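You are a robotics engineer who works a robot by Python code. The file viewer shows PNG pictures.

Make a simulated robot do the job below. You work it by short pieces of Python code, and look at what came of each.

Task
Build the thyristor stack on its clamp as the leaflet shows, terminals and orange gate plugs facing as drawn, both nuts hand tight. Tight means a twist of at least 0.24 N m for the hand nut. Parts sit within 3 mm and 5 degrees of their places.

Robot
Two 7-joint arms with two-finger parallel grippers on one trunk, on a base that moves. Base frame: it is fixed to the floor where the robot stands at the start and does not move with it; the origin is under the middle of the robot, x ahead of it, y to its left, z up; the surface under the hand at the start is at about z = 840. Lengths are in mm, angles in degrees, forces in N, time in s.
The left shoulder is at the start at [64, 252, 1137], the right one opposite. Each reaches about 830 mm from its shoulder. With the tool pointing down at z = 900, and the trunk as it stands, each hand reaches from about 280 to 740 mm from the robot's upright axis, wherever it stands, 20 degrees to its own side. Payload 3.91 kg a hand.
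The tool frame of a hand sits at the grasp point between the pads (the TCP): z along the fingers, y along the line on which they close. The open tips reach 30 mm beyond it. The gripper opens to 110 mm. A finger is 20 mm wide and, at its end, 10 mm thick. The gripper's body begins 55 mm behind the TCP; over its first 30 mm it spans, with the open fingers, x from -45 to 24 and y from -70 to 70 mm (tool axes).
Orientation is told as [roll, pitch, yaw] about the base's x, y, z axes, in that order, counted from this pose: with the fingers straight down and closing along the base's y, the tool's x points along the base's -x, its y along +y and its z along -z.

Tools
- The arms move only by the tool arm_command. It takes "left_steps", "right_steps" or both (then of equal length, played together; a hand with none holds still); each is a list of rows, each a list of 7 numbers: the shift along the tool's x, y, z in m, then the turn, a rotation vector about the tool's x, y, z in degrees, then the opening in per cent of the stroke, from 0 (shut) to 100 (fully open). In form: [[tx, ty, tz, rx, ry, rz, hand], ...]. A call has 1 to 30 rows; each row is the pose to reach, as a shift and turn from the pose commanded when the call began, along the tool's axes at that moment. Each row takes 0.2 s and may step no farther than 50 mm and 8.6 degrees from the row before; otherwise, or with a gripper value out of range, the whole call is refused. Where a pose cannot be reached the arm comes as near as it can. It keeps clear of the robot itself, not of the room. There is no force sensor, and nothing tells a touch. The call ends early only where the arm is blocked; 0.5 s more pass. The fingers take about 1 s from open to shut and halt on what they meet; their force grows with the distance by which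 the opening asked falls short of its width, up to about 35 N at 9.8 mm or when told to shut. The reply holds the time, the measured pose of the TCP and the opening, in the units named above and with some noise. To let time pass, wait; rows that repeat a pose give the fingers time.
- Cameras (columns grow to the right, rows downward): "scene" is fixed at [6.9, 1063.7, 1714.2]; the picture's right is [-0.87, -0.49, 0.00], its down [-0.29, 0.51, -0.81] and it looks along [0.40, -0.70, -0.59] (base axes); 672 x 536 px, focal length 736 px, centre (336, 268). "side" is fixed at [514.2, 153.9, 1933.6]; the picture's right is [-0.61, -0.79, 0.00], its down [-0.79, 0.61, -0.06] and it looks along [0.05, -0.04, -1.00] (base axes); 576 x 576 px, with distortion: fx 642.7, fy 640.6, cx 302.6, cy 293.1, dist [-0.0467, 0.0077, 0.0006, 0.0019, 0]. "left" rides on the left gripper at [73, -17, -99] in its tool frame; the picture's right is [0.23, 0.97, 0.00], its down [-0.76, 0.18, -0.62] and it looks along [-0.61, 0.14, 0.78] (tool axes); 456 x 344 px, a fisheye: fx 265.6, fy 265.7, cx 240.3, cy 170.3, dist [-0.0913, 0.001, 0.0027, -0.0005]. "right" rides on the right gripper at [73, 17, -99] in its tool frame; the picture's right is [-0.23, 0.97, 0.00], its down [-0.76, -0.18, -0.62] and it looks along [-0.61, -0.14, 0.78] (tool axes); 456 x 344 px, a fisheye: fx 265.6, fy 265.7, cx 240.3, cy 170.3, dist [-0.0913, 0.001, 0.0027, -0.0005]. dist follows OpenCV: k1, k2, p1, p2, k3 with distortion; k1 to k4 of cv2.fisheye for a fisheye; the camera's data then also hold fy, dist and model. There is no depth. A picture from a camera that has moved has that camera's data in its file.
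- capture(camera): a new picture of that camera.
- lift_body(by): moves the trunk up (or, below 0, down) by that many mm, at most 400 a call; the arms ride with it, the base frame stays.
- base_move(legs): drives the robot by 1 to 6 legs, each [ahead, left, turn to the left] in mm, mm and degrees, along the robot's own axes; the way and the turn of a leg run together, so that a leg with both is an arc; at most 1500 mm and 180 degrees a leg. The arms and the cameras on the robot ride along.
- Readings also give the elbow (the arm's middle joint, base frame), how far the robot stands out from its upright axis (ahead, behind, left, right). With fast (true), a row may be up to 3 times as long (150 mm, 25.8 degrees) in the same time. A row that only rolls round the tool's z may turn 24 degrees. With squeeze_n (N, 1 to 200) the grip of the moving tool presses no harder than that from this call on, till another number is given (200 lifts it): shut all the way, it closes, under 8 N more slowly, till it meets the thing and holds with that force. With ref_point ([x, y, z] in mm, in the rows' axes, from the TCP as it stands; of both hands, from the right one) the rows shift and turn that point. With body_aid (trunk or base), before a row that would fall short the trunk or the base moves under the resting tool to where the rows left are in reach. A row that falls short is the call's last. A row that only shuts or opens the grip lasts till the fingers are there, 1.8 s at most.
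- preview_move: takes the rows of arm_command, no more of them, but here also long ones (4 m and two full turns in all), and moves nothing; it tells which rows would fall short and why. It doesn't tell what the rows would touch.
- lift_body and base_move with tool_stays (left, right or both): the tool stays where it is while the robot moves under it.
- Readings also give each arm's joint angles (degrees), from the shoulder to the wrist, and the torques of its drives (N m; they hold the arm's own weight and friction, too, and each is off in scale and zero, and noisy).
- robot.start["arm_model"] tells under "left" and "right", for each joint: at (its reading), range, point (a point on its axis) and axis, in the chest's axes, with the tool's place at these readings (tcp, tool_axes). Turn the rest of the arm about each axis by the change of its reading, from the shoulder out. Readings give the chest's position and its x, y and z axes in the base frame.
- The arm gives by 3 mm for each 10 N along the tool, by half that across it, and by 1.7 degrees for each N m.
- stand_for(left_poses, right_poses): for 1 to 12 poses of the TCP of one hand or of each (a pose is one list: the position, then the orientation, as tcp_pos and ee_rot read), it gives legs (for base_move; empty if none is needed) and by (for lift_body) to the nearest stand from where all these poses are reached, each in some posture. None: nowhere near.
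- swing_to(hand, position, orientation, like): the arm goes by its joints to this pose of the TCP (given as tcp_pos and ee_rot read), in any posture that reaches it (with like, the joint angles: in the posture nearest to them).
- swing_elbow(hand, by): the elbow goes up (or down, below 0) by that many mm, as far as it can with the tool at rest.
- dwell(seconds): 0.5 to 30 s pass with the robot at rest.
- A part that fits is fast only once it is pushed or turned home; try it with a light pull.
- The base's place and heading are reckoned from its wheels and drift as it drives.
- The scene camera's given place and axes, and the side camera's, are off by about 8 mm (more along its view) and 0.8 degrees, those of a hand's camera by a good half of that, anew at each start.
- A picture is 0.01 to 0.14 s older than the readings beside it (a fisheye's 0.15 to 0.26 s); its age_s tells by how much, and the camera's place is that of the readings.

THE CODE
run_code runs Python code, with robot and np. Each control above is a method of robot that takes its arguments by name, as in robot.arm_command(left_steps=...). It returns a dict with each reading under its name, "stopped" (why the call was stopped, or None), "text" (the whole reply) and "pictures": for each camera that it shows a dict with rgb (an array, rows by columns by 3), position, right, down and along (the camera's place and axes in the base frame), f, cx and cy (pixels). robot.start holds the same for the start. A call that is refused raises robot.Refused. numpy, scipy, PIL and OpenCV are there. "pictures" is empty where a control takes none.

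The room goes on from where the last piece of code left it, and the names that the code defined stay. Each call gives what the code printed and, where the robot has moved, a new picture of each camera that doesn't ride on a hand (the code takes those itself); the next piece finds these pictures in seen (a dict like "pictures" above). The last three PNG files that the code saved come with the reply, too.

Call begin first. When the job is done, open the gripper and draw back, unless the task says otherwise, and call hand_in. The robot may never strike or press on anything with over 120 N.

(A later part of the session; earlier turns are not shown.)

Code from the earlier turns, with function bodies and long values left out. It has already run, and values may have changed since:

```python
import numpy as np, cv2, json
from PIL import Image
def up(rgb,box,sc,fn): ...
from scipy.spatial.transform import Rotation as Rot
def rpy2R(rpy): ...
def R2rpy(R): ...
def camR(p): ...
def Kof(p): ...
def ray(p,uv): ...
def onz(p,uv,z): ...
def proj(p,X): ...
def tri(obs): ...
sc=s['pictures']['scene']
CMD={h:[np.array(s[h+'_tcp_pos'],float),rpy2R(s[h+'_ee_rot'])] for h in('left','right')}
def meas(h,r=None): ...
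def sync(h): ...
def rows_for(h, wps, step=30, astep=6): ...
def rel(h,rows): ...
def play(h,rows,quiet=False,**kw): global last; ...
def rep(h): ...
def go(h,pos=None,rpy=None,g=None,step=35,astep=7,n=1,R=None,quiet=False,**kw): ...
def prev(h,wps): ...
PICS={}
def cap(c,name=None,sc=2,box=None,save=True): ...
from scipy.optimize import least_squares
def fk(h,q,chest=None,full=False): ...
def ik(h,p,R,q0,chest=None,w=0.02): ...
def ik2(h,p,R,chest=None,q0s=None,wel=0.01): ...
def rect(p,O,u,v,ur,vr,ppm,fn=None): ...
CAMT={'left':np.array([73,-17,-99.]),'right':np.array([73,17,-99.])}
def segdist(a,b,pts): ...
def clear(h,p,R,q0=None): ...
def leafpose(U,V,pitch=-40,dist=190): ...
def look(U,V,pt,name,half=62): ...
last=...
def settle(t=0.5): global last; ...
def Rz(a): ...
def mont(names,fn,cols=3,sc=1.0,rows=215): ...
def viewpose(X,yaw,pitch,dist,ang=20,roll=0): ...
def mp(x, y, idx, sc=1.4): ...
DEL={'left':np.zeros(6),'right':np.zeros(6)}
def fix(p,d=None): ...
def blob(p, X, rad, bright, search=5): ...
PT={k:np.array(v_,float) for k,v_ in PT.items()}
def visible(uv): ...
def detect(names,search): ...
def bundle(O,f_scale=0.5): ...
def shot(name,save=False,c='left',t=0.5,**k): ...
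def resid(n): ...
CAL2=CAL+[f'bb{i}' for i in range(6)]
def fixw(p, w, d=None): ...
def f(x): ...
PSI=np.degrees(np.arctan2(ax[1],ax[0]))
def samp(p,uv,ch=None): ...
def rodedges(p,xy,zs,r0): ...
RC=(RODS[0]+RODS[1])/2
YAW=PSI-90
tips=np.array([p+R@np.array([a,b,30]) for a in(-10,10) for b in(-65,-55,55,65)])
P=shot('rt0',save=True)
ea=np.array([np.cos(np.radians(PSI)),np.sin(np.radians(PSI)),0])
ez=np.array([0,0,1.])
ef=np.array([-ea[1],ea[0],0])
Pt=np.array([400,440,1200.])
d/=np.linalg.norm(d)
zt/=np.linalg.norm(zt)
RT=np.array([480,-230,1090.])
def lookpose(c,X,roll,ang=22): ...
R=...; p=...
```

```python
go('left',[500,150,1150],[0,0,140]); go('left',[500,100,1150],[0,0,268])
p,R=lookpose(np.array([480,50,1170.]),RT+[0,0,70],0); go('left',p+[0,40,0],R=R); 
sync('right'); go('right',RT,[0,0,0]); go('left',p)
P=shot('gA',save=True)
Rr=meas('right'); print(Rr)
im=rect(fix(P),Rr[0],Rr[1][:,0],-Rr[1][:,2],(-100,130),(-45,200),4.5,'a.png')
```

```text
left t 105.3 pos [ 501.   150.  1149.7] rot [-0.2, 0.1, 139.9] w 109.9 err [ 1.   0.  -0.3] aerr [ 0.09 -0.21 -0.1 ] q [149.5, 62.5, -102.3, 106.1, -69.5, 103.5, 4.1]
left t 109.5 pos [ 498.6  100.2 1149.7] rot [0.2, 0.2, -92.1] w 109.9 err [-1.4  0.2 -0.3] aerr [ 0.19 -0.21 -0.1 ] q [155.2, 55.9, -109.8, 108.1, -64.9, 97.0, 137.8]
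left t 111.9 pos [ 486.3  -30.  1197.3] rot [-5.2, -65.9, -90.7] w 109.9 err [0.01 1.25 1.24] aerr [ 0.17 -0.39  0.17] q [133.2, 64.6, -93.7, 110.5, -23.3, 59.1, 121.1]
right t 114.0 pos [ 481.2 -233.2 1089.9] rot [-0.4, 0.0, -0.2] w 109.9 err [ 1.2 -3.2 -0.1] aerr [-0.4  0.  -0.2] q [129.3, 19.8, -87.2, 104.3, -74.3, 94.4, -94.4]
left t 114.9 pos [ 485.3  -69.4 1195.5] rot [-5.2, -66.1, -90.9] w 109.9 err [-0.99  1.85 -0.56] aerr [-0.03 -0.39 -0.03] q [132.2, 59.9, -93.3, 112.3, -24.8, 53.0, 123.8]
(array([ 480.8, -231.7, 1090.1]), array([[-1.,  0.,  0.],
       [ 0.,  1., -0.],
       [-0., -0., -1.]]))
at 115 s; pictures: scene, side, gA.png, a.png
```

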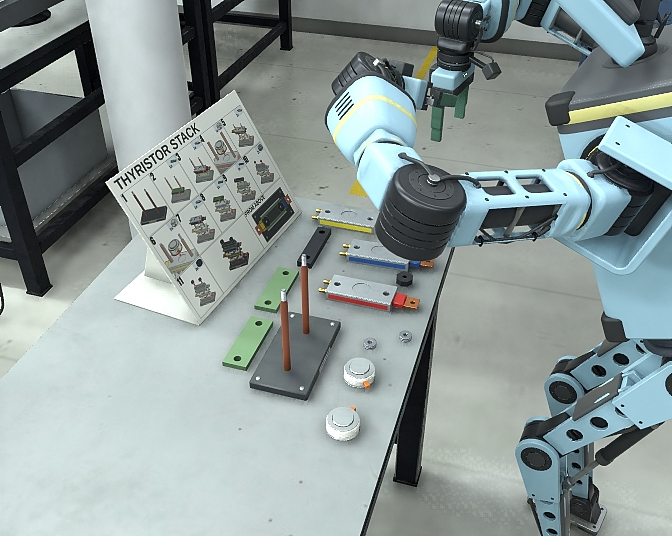

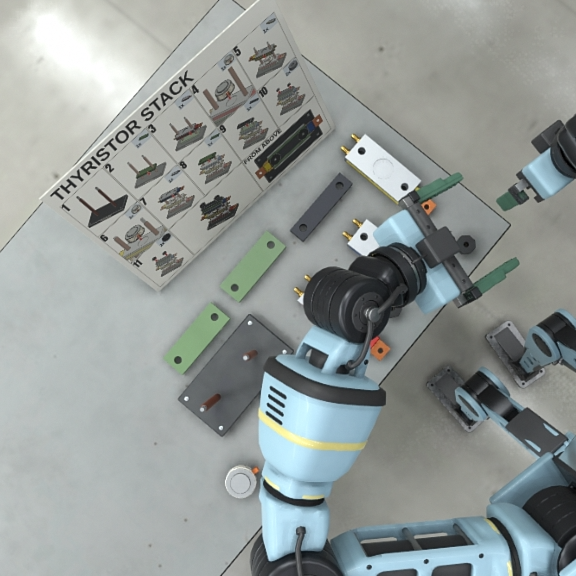

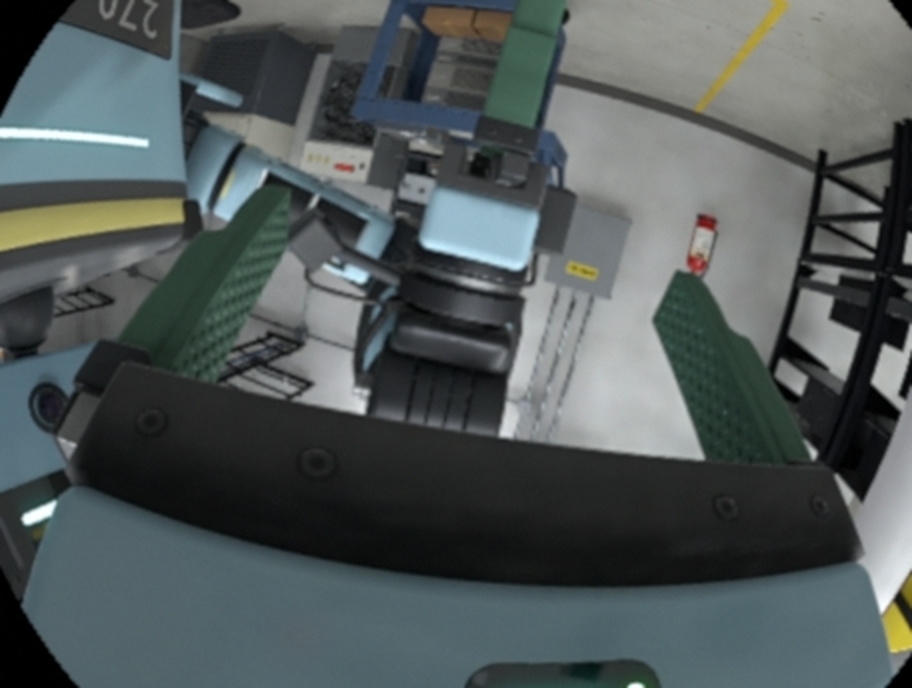

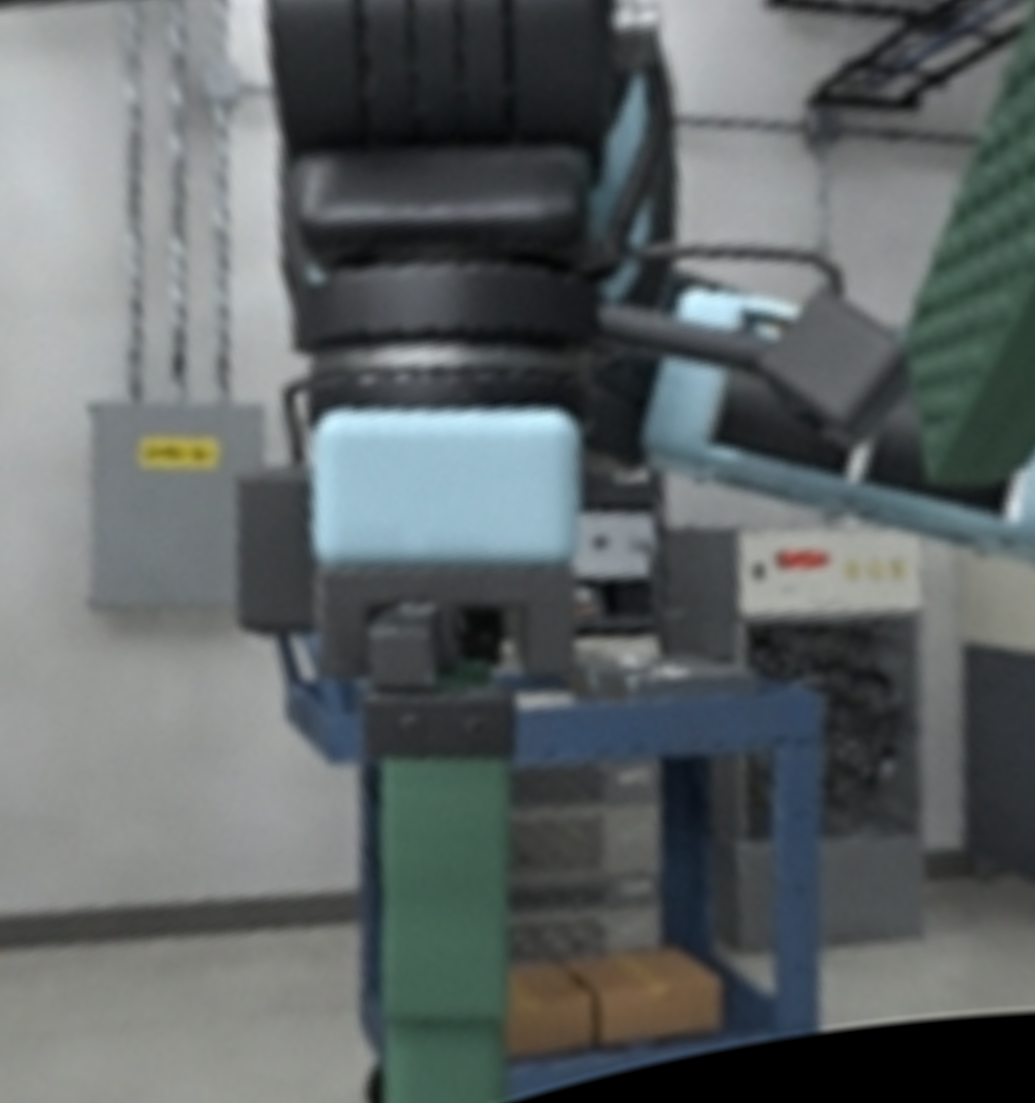

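```python
go('left',CMD['left'][0]+[0,55,-15])
go('right',RT,[0,0,-90])
P=shot('gB',save=False)
Rr=meas('right')
im=rect(fix(P),Rr[0]+Rr[1][:,0]*45,Rr[1][:,1],-Rr[1][:,2],(-100,100),(-45,200),4.5,'a.png')
im=rect(fix(P),Rr[0]+Rr[1][:,0]*10,Rr[1][:,1],-Rr[1][:,2],(-100,100),(-45,100),5,'b.png')
up(cap('scene')['rgb'],(380,0,560,160),5,'c.png')
```

```text
left t 116.2 pos [ 485.5  -16.1 1180. ] rot [-5.2, -66.3, -91.1] w 109.9 err [-0.79  0.15 -1.06] aerr [-0.23 -0.38 -0.23] q [129.5, 66.7, -92.4, 110.8, -23.7, 60.4, 118.4]
right t 119.2 pos [ 481.7 -231.7 1089.2] rot [0.0, -0.4, -90.1] w 109.9 err [ 1.7 -1.7 -0.8] aerr [-0.4  0.  -0.1] q [138.4, 19.4, -97.0, 104.2, -67.8, 86.1, -7.3]
at 120 s; pictures: scene, side, a.png, b.png, c.png
```

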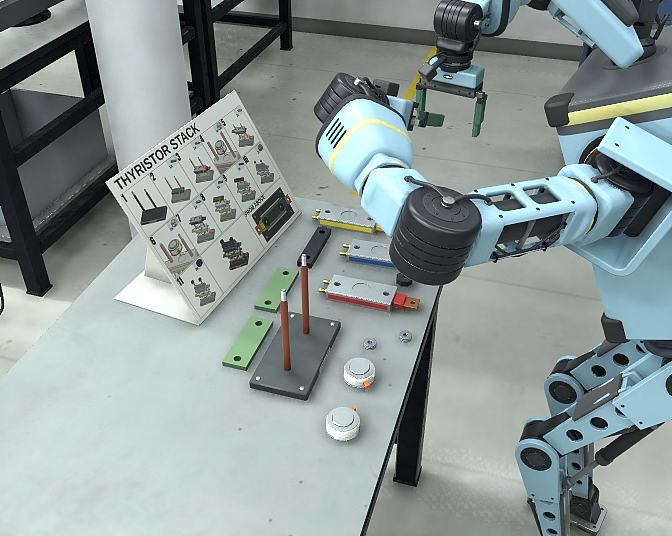

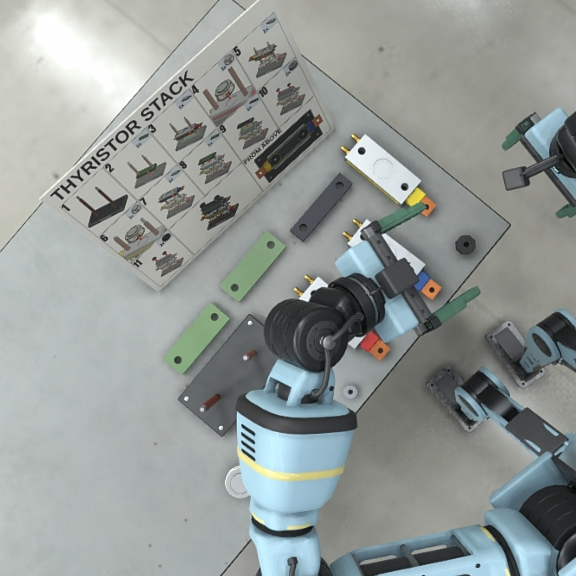

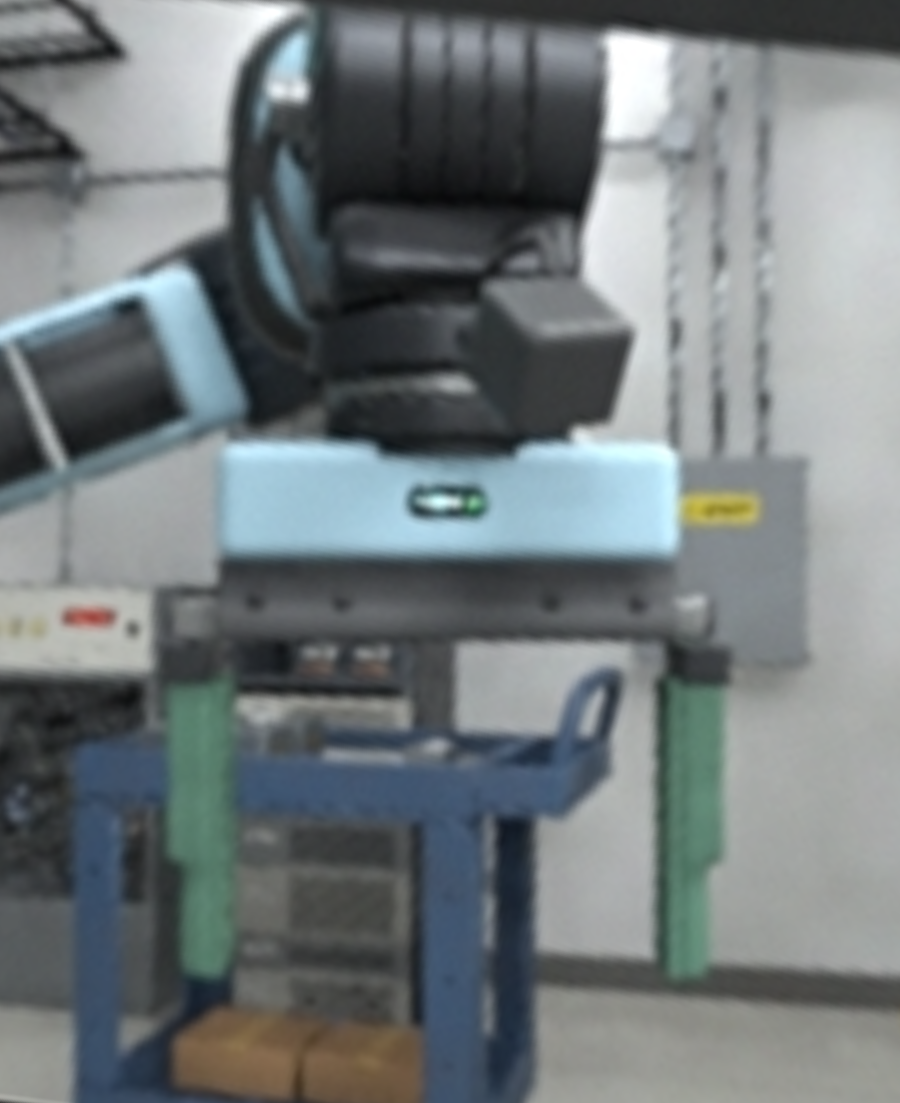

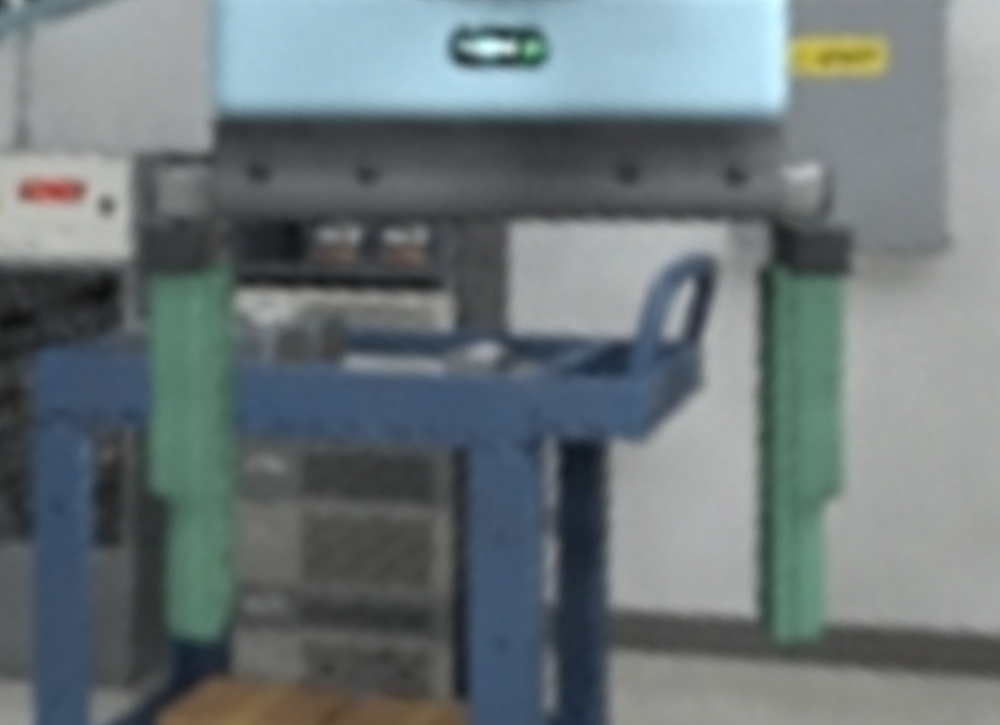

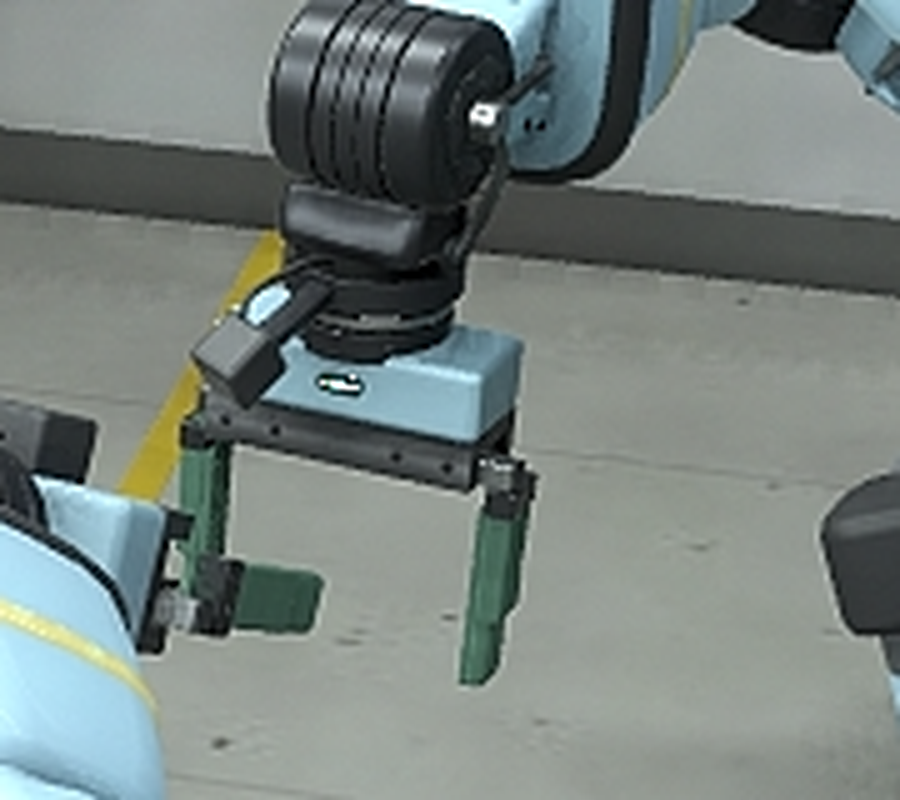

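```python
go('right',[450,-480,1150],[0,0,0])
go('left',[500,80,1150],[0,0,268]); go('left',[500,60,1120],[0,0,140]); go('left',[500,60,1080],[0,0,12])
print(last['left_elbow'],last['chest position'])
for nm,p,yaw in [('sR',[470,80,980],12),('sB',[500,-40,980],12),('sY',[610,-125,980],12)]:
    print(clear('left',np.array(p,float),rpy2R([0,0,yaw])))
```

```text
right t 122.8 pos [ 450.1 -481.1 1150.1] rot [-0.4, -0.1, 0.1] w 109.9 err [ 0.1 -1.1  0.1] aerr [-0.4 -0.1  0.1] q [136.4, 60.3, -82.3, 118.6, -67.0, 107.9, -117.4]
left t 125.3 pos [ 500.1   79.5 1149.9] rot [0.2, 0.1, -92.1] w 109.9 err [ 0.1 -0.5 -0.1] aerr [ 0.09 -0.2  -0.1 ] q [153.2, 53.4, -107.9, 108.4, -64.6, 96.3, 140.6]
left t 129.5 pos [ 498.5   60.2 1118.6] rot [0.0, 0.0, 140.0] w 109.9 err [-1.5  0.2 -1.4] aerr [ 0. -0. -0.] q [139.5, 53.5, -96.1, 111.6, -70.6, 97.8, 18.6]
left t 133.6 pos [ 499.5   60.9 1078.5] rot [-0.3, 0.0, 11.6] w 109.9 err [-0.5  0.9 -1.5] aerr [-0.29 -0.06 -0.4 ] q [126.7, 55.0, -86.1, 114.4, -77.5, 99.5, -107.6]
[327.0, 308.9, 1207.5] [98.4, -197.7, 1168.8]
({'ik': 0, 'upper': 188, 'fore': 123, 'wr': 100, 'cam': 203}, array([ 118.,   62.,  -92.,  124.,  -88.,   90., -107.]), array([ 297.,  335., 1170.]))
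({'ik': 0, 'upper': 135, 'fore': 117, 'wr': 211, 'cam': 299}, array([117.,  40., -91., 115., -88.,  89., -94.]), array([ 389.,  248., 1172.]))
({'ik': 0, 'upper': 137, 'fore': 127, 'wr': 304, 'cam': 369}, array([ 117.,   19.,  -92.,   81.,  -87.,   89., -106.]), array([ 441.,  133., 1174.]))
at 134 s; pictures: scene, side
```

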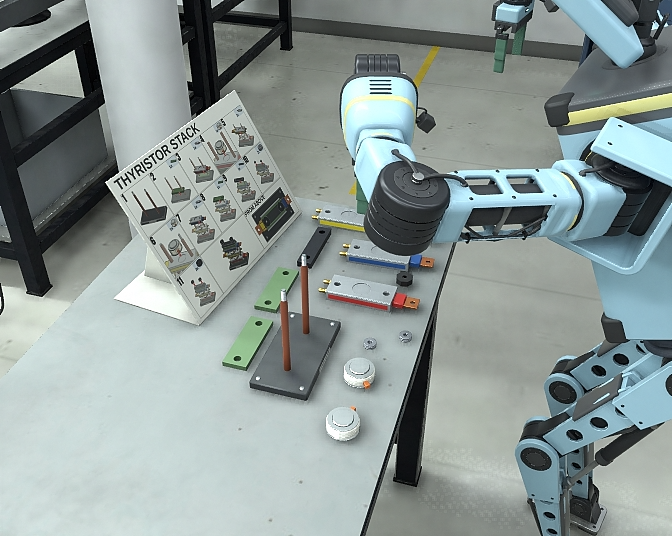

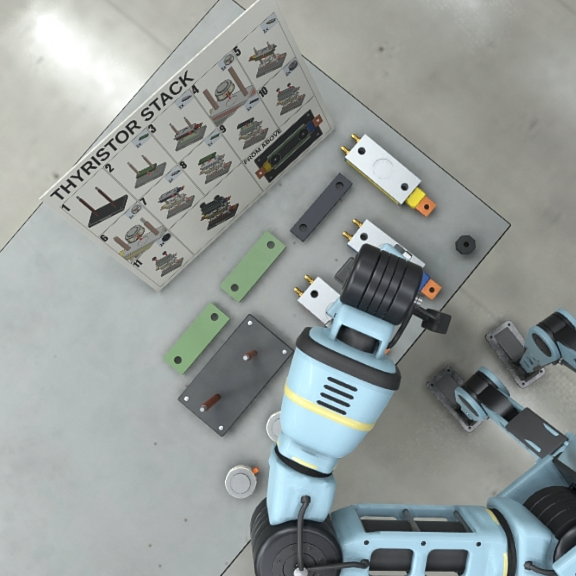

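```python
SV=[('s0',[470,80,980],12,0),('s1',[490,-40,980],12,0),('s2',[610,-125,980],12,0),('s3',[470,-140,960],40,0),('s4',[520,0,950],102,-15),('s5',[660,-10,960],102,0),('s6',[630,110,960],102,0)]
for nm,p,yaw,pt in SV:
    print(nm,clear('left',np.array(p,float),rpy2R([0,pt,yaw]))[0])
    go('left',p,[0,pt,yaw],quiet=True); shot(nm)
rep('left')
mont([a[0] for a in SV],'a.png',2,1.4)
```

```text
s0 {'ik': 0, 'upper': 188, 'fore': 123, 'wr': 100, 'cam': 203}
s1 {'ik': 0, 'upper': 143, 'fore': 124, 'wr': 213, 'cam': 302}
s2 {'ik': 0, 'upper': 140, 'fore': 130, 'wr': 304, 'cam': 369}
s3 {'ik': 0, 'upper': 125, 'fore': 115, 'wr': 314, 'cam': 422}
s4 {'ik': 0, 'upper': 138, 'fore': 117, 'wr': 187, 'cam': 301}
s5 {'ik': 0, 'upper': 120, 'fore': 102, 'wr': 211, 'cam': 327}
s6 {'ik': 0, 'upper': 143, 'fore': 69, 'wr': 94, 'cam': 209}
left t 147.4 pos [629.5 109.3 959.5] rot [-0.2, 0.2, 101.7] w 109.9 err [-0.5 -0.7 -0.5] aerr [-0.15 -0.24 -0.3 ] q [117.9, 45.9, -97.1, 83.9, -87.1, 85.4, -40.5]
at 147 s; pictures: scene, side, a.png
```

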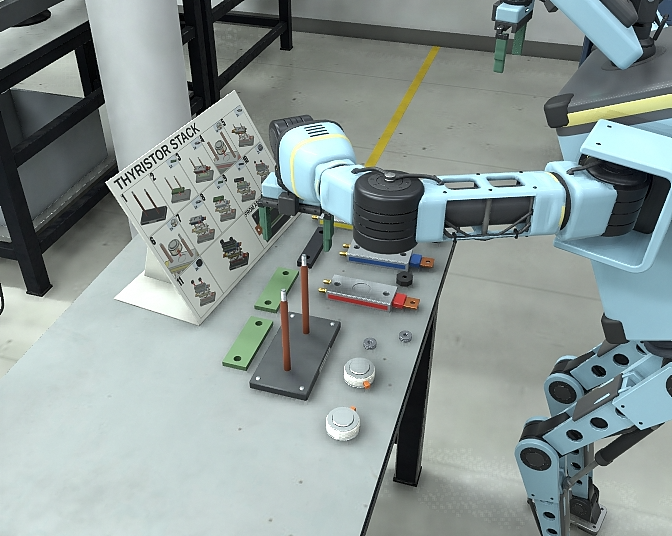

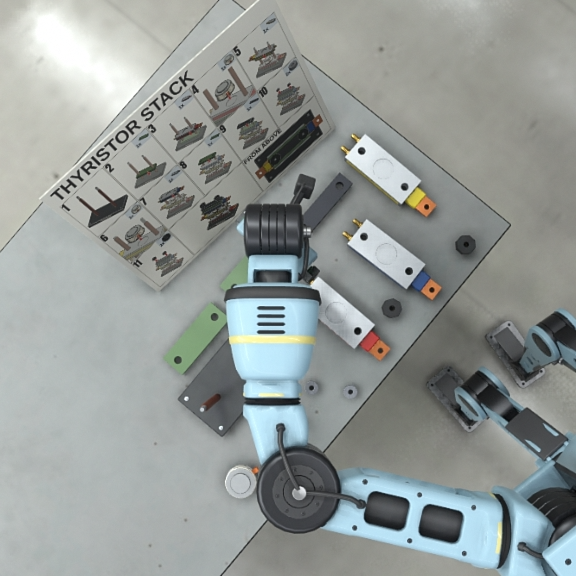

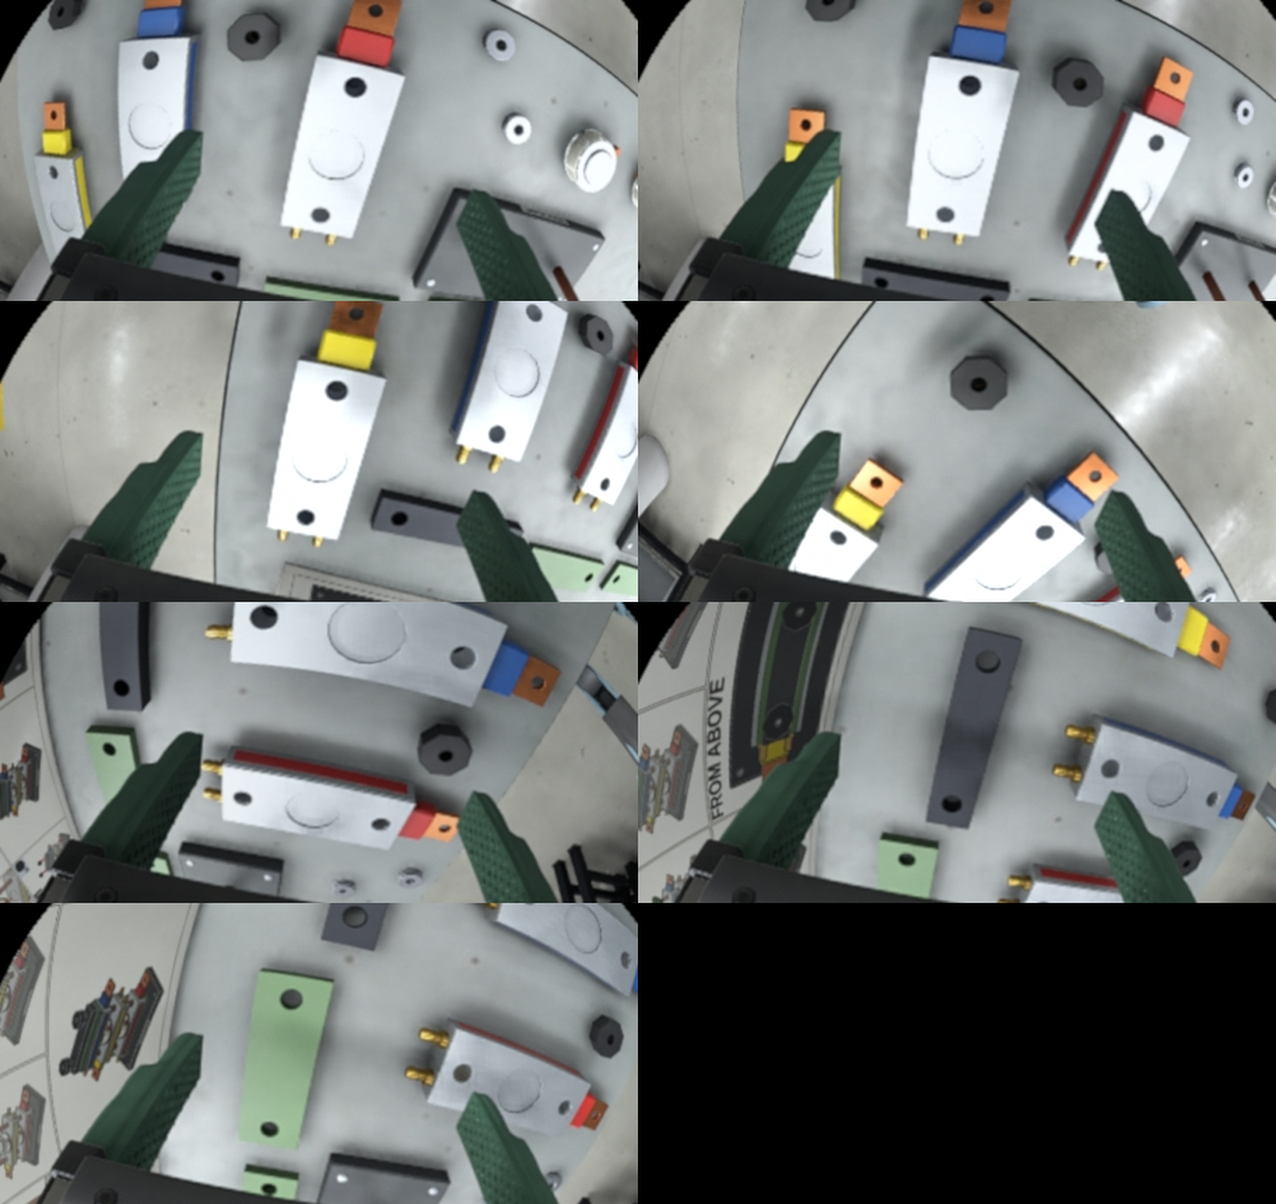

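```python
S=[fix(PICS[f's{i}']) for i in range(7)]
G={'redA':[(0,354,87),(1,1156,143),(4,380,824),(6,565,1107)],'redB':[(0,320,215),(2,605,484),(4,242,798),(6,462,1073)],
'bluA':[(0,150,60),(1,969,85),(2,534,313),(3,1044,532),(4,462,657),(5,1211,799)],'bluB':[(1,945,214),(2,497,433),(4,263,616),(5,1110,768)],
'yelA':[(0,53,172),(2,336,390),(3,837,537),(5,1163,611)],'yelB':[(2,305,516)],
'barR':[(2,399,518),(5,987,661),(1,881,279)],'barL':[(0,217,275),(4,121,688),(5,951,803),(6,354,916)],
'g2R':[(4,108,748),(5,906,859),(6,290,998)],'nut1':[(0,252,37),(1,1080,84),(2,600,335),(4,445,755),(6,608,1040)],'w1':[(0,518,129),(1,1245,176),(4,345,887)],'w2':[(0,500,45),(1,1245,111),(4,410,877)],
'speck1':[(4,242,691),(5,1059,819),(6,475,960)],'speck2':[(5,961,837),(6,349,959)]}
PP={}
for k,L in G.items():
    if len(L)>1:
        X,e=tri([(S[i],mp(x,y,i)) for i,x,y in L]); PP[k]=X; print(k,X,np.abs(e).max())
print(np.linalg.norm(PP['redA']-PP['redB']),np.linalg.norm(PP['bluA']-PP['bluB']),np.linalg.norm(PP['barR']-PP['barL']))
print('nut2',onz(S[3],mp(979,384,3),PP['nut1'][2]),'yelB',onz(S[2],mp(305,516,2),PP['redA'][2]))
cr=(PP['redA']+PP['redB'])/2; a=PP['redB']-PP['redA'];a[2]=0;a/=np.linalg.norm(a); b=np.cross(ez,a)
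_=rect(S[0],cr,a,b,(-110,100),(-45,45),5,'a.png')
_=rect(S[4],cr-b*27,a,ez,(-110,100),(-45,20),5,'b.png')
```

```text
redA [452.23  81.79 864.49] 1.0
redB [545.44 102.5  862.84] 1.1
bluA [479.92 -48.06 863.3 ] 1.4
bluB [571.86 -24.06 863.45] 1.6
yelA [ 598.13 -131.8   863.53] 1.7
barR [667.95 -45.88 853.73] 1.1
barL [647.89  48.11 855.47] 0.9
g2R [658.89 109.56 851.64] 1.1
nut1 [446.92  12.83 857.32] 1.5
w1 [421.72 204.65 845.26] 1.5
w2 [376.1  156.23 845.09] 0.9
speck1 [569.58  35.03 842.43] 0.6
speck2 [635.36  71.15 857.69] 5.9
95.49596243983781 95.02102306843022 96.11917887212543
nut2 [ 456.52 -154.18  857.32] yelB [ 689.54 -113.46  864.49]
at 147 s; pictures: a.png, b.png
```

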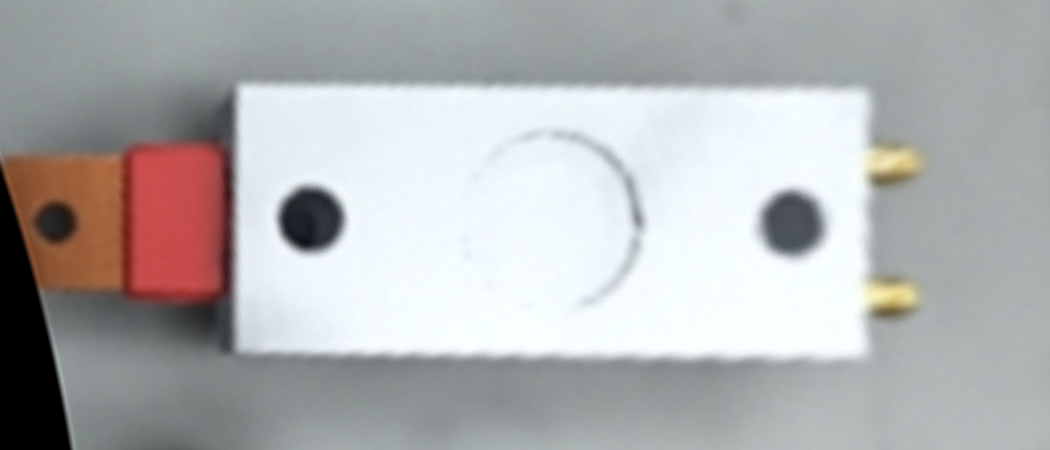

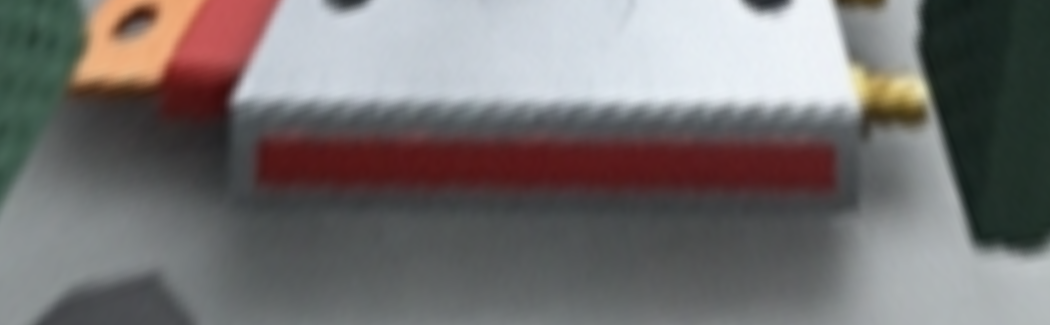

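```python
from PIL import ImageDraw
def toolcam(h='left'):
    # camera in the tool frame (mean over the calibration pictures)
    Rs=[];ts=[]
    for n in CAL2:
        p=fix(PICS[n]); t,R=PICS[n]['tcp']; Rs.append(R.T@camR(p)); ts.append(R.T@(p['position']-t))
    return np.mean(ts,0),Rot.from_matrix(Rs).mean().as_matrix()
TCt,TCR=toolcam(); print(TCt,TCR)
def intool(p):
    q=dict(p); q['position']=TCt; q['right'],q['down'],q['along']=TCR.T; q['cam']='fixed'; return q
def overlay(p,polys,fn,box=(0,0,456,230),sc=3,col=(255,0,255)):
    im=Image.fromarray(np.asarray(p['rgb']).astype('uint8')).crop(box); im=im.resize((int(im.width*sc),int(im.height*sc)),Image.BICUBIC); d=ImageDraw.Draw(im)
    for L in polys:
        L=np.array(L,float); pts=np.concatenate([np.linspace(a,b,8) for a,b in zip(L[:-1],L[1:])])
        uv=(proj(p,pts)+.5-box[:2])*sc; d.line([tuple(x) for x in uv],fill=col,width=1)
    im.save(fn)
def circ(c,r,n=36,a=np.array([1,0,0.]),b=np.array([0,1,0.])): t=np.linspace(0,2*np.pi,n+1); return np.array(c)+r*(np.cos(t)[:,None]*a+np.sin(t)[:,None]*b)
def fingers(w):
    L=[]
    for sg in(-1,1):
        y=sg*w/2; y2=sg*(w/2+10)
        L+=[[(10,y,-40),(10,y,30),(-10,y,30),(-10,y,-40)],[(10,y,30),(10,y2,30),(10,y2,0)]]
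    return L
overlay(intool(PICS['bb0']),fingers(110),'a.png',(40,70,200,200),6); overlay(intool(PICS['bb0']),fingers(110),'b.png',(290,110,450,240),6)
```

```text
[ 69.07 -18.44 -99.26] [[ 0.24 -0.76 -0.61]
 [ 0.97  0.18  0.15]
 [-0.01 -0.62  0.78]]
at 147 s; pictures: a.png, b.png
```

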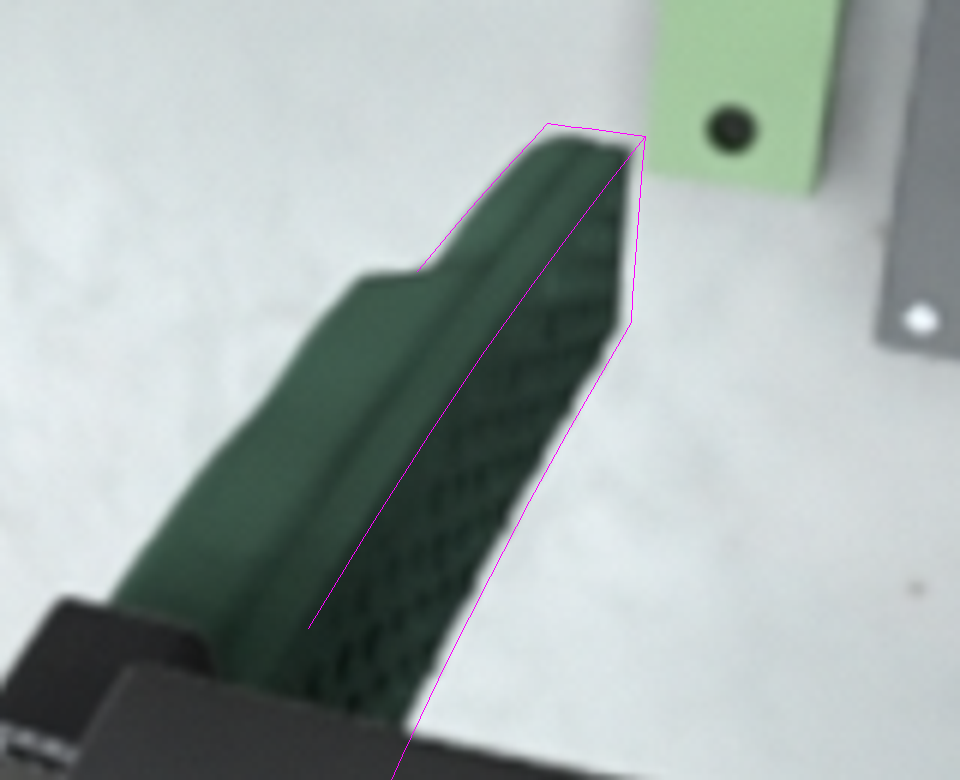

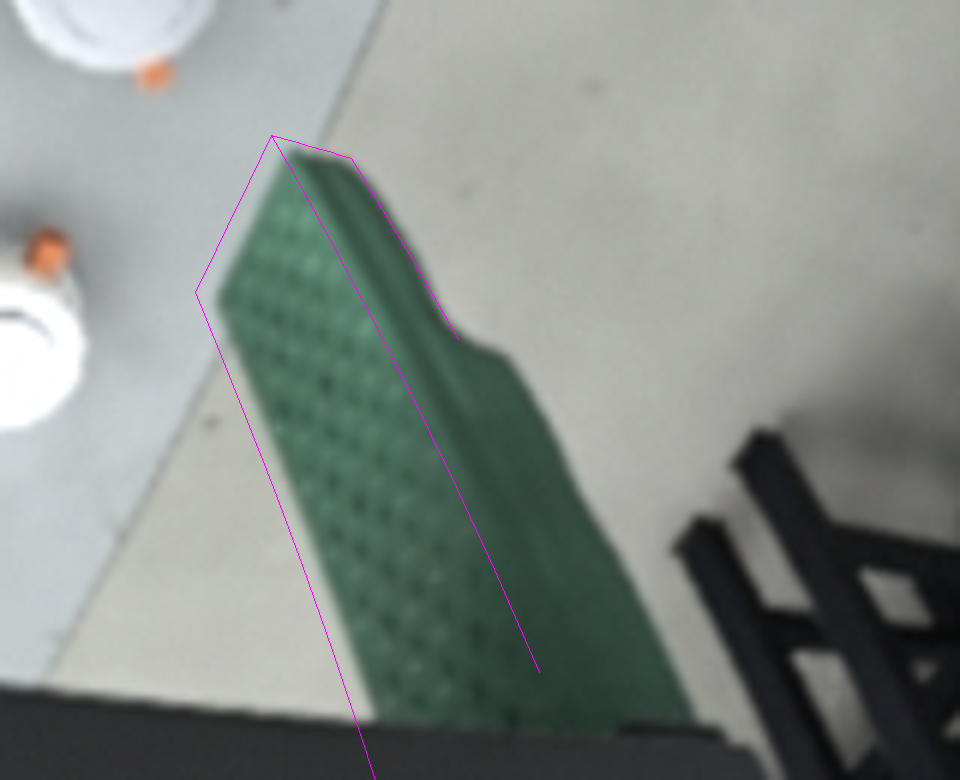

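```python
ob=np.array([[630/6+40,149/6+70],[619/6+40,325/6+70],[289/6+290,151/6+110],[217/6+290,298/6+110]])-.5
X4=np.array([[10,-55,30],[-10,-55,30],[10,55,30],[-10,55,30.]])
def f(t):
    q=intool(PICS['bb0']); q['position']=t; return (proj(q,X4)-ob).ravel()
o=least_squares(f,TCt); print(o.x,o.fun)
go('left',[630,110,1100],quiet=True); go('left',[560,490,1100],[0,0,102]); print(last['left_elbow'])
print(clear('left',np.array([560,490,870.]),rpy2R([0,0,102])))
```

```text
[ 67.62 -18.49 -94.93] [ 0.42 -1.51  0.04  1.15  0.24 -0.89 -0.83  1.38]
left t 151.4 pos [ 560.7  489.1 1098.4] rot [0.1, 0.5, 101.8] w 109.9 err [ 0.7 -0.9 -1.6] aerr [-0.51 -0.01 -0.2 ] q [130.2, 57.0, -90.9, 28.6, -96.5, 103.7, -107.5]
[313.2, 316.2, 1221.1]
({'ik': 0, 'upper': 157, 'fore': 39, 'wr': 86, 'cam': 85}, array([ 101.,   60.,  -89.,   34.,  -85.,   78., -105.]), array([ 304.,  328., 1119.]))
at 151 s; pictures: scene, side
```

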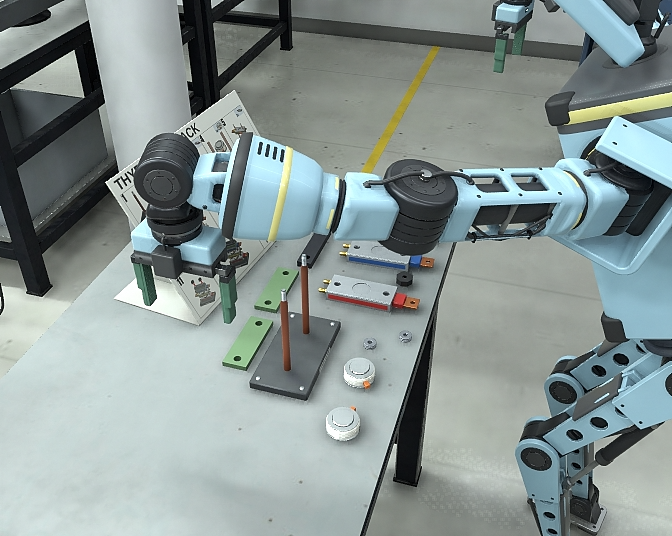

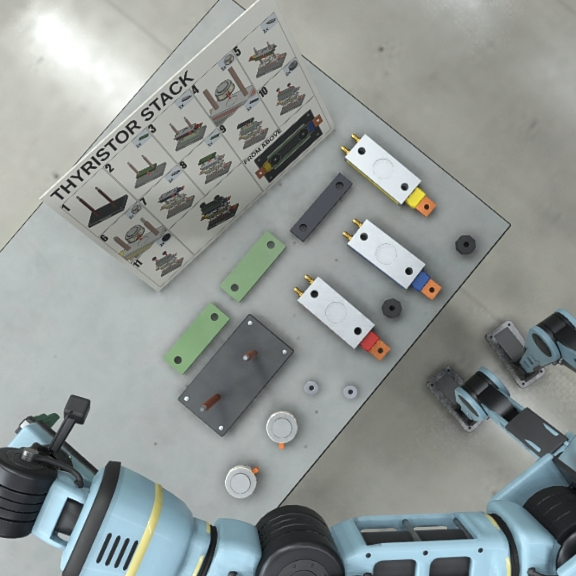

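```python
go('left',[430,500,1080],[0,0,180],g=20)
print(clear('left',np.array([430,500,870.]),rpy2R([0,0,180])))
go('left',[430,500,900]); shot('cl20')
log=[]
for z in [882,878,876,874,872,870,868,866]:
    go('left',[430,500,z],quiet=True); settle()
    print(z,last['left_tcp_pos'],last['left_ee_rot'],last['left_joint torques'],last['stopped'])
    if last['left_tcp_pos'][2]-z>3: break
go('left',[430,500,900])
```

```text
left t 154.2 pos [ 429.2  500.8 1077.7] rot [-0.1, 0.3, 179.8] w 22.3 err [-0.8  0.8 -2.3] aerr [ 0.1 -0.3 -0.2] q [128.0, 87.6, -85.1, 71.6, -95.5, 107.6, -17.1]
({'ik': 0, 'upper': 307, 'fore': 107, 'wr': 105, 'cam': 144}, array([ 108.,   88., -102.,   72.,  -84.,   72.,  -17.]), array([ 158.,  386., 1152.]))
left t 155.9 pos [432.2 497.7 899.3] rot [0.0, 0.3, 179.7] w 22.3 err [ 2.2 -2.3 -0.7] aerr [-0.  -0.3 -0.3] q [107.2, 88.8, -96.5, 73.2, -86.1, 76.9, -16.4]
882 [431.4, 498.8, 879.9] [0.0, 0.4, 179.7] [8.39, 3.64, 6.97, -0.35, -0.05, 0.1, 0.06] None
878 [431.3, 498.8, 875.4] [0.0, 0.4, 179.7] [8.17, 3.77, 7.12, -0.52, -0.04, 0.05, 0.06] None
876 [431.4, 498.4, 875.0] [0.0, 0.4, 179.7] [7.98, 3.12, 7.03, -0.44, -0.07, 0.06, 0.07] None
874 [431.5, 499.8, 872.3] [0.0, 0.4, 179.7] [8.43, 3.52, 6.93, -0.38, -0.06, 0.05, 0.06] None
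872 [430.5, 500.6, 870.5] [0.0, 0.4, 179.7] [8.11, 3.43, 6.96, -0.49, -0.05, 0.04, 0.1] None
870 [430.8, 499.7, 870.0] [0.0, 0.4, 179.7] [7.55, 2.85, 6.64, -0.41, -0.01, 0.05, 0.04] None
868 [430.8, 499.7, 870.0] [0.0, 0.4, 179.7] [6.43, 2.46, 5.19, -0.14, 0.09, -0.04, 0.1] None
866 [430.8, 499.6, 870.0] [0.0, 0.4, 179.7] [5.03, 1.86, 4.24, -0.15, 0.12, -0.15, 0.1] None
left t 165.0 pos [431.1 500.4 897.6] rot [0.0, 0.4, 179.7] w 22.3 err [ 1.1  0.4 -2.4] aerr [-0.  -0.4 -0.3] q [105.6, 89.0, -95.0, 73.1, -86.1, 76.7, -16.7]
at 165 s; pictures: scene, side
```

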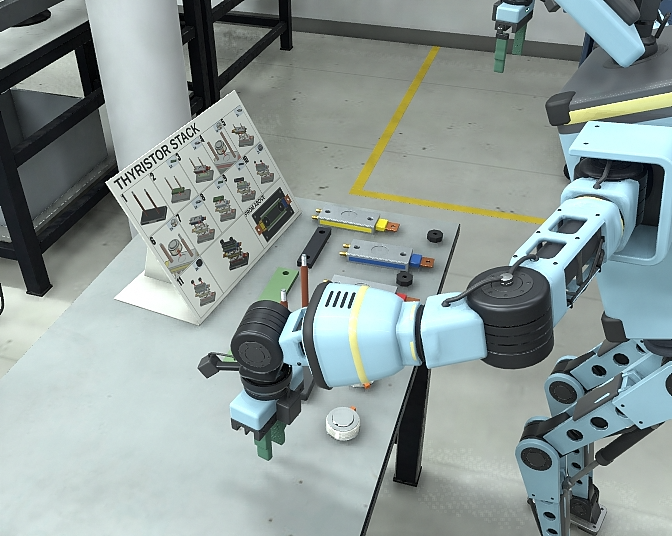

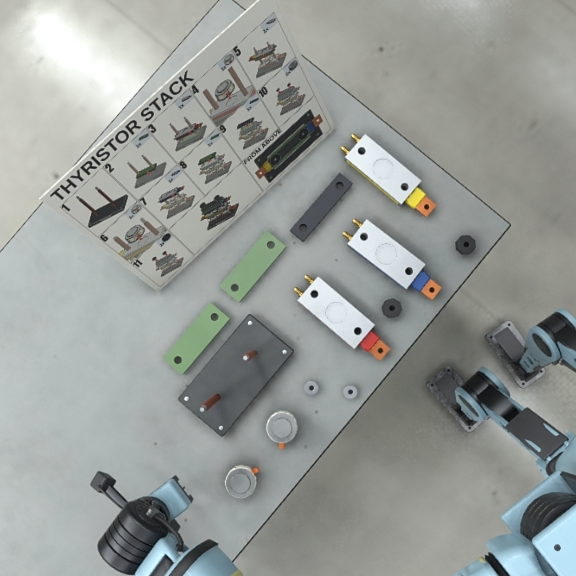

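```python
O=detect(CAL2,3); ks=list(PT)
CRt=np.array([[.23,.97,0],[-.76,.18,-.62],[-.61,.14,.78]]).T
D0=DEL['left'].copy(); T0=TCt.copy()
def f(x):
    d=x[:6];X=x[6:6+3*len(ks)].reshape(-1,3);W=x[6+3*len(ks):].reshape(-1,6)
    P={n:fixw(PICS[n],W[i],d) for i,n in enumerate(CAL2)}
    r=np.concatenate([proj(P[n],X[ks.index(k)])-uv for n,k,uv,_ in O])/0.1
    tc=T0+CRt@(d[:3]-D0[:3])
    return np.r_[r,(W[:,:3]/0.6).ravel(),(W[:,3:]/0.05).ravel(),(X[:4,2]-X[:4,2].mean())/0.1,(X[4:,2]-850)/0.15,(tc-[68.6,-18.5,-96.8])/[0.5,0.4,1.0],d[3:]/0.5]
x0=np.r_[DEL['left'],np.concatenate([PT[k] for k in ks]),np.zeros(6*len(CAL2))]
o=least_squares(f,x0,loss='soft_l1',f_scale=2); x=o.x; DEL['left']=x[:6].copy()
for i,k in enumerate(ks): PT[k]=x[6+3*i:9+3*i].copy()
W=x[6+3*len(ks):].reshape(-1,6); FP={n:fixw(PICS[n],W[i]) for i,n in enumerate(CAL2)}
TCt,TCR=toolcam(); print(x[:6],TCt,W.std(0),PT)
CEN=np.mean([PT[k] for k in ks[:4]],0); ax=PT['sBL']-PT['sBR']+PT['sFL']-PT['sFR']; PSI=np.degrees(np.arctan2(ax[1],ax[0])); print(CEN,PSI)
ea=np.array([np.cos(np.radians(PSI)),np.sin(np.radians(PSI)),0]); ef=np.array([-ea[1],ea[0],0])
rr=[]
for nm,sg in(('L',1),('R',-1)):
    xy=(CEN+sg*48*ea)[:2]; E=[]
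    for n in CAL2: E+=rodedges(FP[n],xy,np.arange(880,1000,8),5.5)
    A=np.array([[t[0],t[1]] for X,t,c,w,d in E]);b=np.array([e[2] for e in E])
    oo=least_squares(lambda y:A@y-b,np.zeros(2),loss='soft_l1',f_scale=0.2); print(nm,xy,oo.x,oo.fun.std()); rr.append(xy+oo.x)
RODS=rr; RC=(rr[0]+rr[1])/2; print(RODS,np.linalg.norm(rr[0]-rr[1]),np.degrees(np.arctan2(*(rr[0]-rr[1])[::-1])))
def jac(h,q):
    p,R=fk(h,q); J=np.zeros((6,7))
    for i in range(7):
        qq=np.array(q,float); qq[i]+=0.01; p2,R2=fk(h,qq)
        J[:3,i]=(p2-p)/1000/np.radians(0.01); J[3:,i]=Rot.from_matrix(R2@R.T).as_rotvec()/np.radians(0.01)
    return J
SIG=np.array([.25,.3,.1,.12,.03,.03,.02])
def force(tau,tau0,h='left'):
    # force that the surroundings put on the tool
    J=jac(h,last[h+'_joint angles']); A=-J.T/SIG[:,None]
    A2=np.vstack([A,np.c_[np.zeros((3,3)),np.eye(3)/0.3]])
    return np.linalg.lstsq(A2,np.r_[(np.array(tau)-tau0)/SIG,0,0,0],rcond=None)[0]
print(force([5.03, 1.86, 4.24, -0.15, 0.12, -0.15, 0.1],np.array([8.2,3.5,7.0,-.45,-.05,.05,.07])))
im=rect(fix(PICS['rt0']),np.r_[RC,0],-ea,ez,(-70,70),(985,1045),8,'a.png')
pl=[np.r_[RC,856]+a*95*ea+b*50*ef for a,b in[(1,1),(1,-1),(-1,-1),(-1,1),(1,1)]]
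overlay(FP['t0'],[pl]+[circ(np.r_[r,1023.5],4) for r in RODS]+[circ(np.r_[r,856],5.5) for r in RODS],'b.png',(150,30,330,150),6)
```

```text
[-2.68  1.48  4.93 -0.13  0.74 -0.08] [ 68.81 -18.58 -96.63] [0.43 0.83 0.49 0.02 0.02 0.06] {'sBR': array([573.61, 219.02, 856.48]), 'sFR': array([499.69, 202.18, 856.36]), 'sBL': array([537.  , 380.69, 856.67]), 'sFL': array([462.99, 363.97, 856.51]), 'g1R': array([618.59, 260.9 , 850.07]), 'g1L': array([597.87, 354.31, 849.88]), 'g2L': array([637.71, 203.5 , 850.  ]), 'g2R': array([658.89, 110.13, 850.08])}
[518.32 291.47 856.51] 102.7703136981569
L [507.71 338.28] [-0.54 -0.64] 0.3479725192374127
R [528.93 244.65] [-0.6  -0.31] 0.32700430355195903
[array([507.17, 337.64]), array([528.34, 244.34])] 95.66451598788014 102.78309560095201
[-2.27 -0.62 10.5   0.22 -0.18 -0.03]
at 165 s; pictures: a.png, b.png
```

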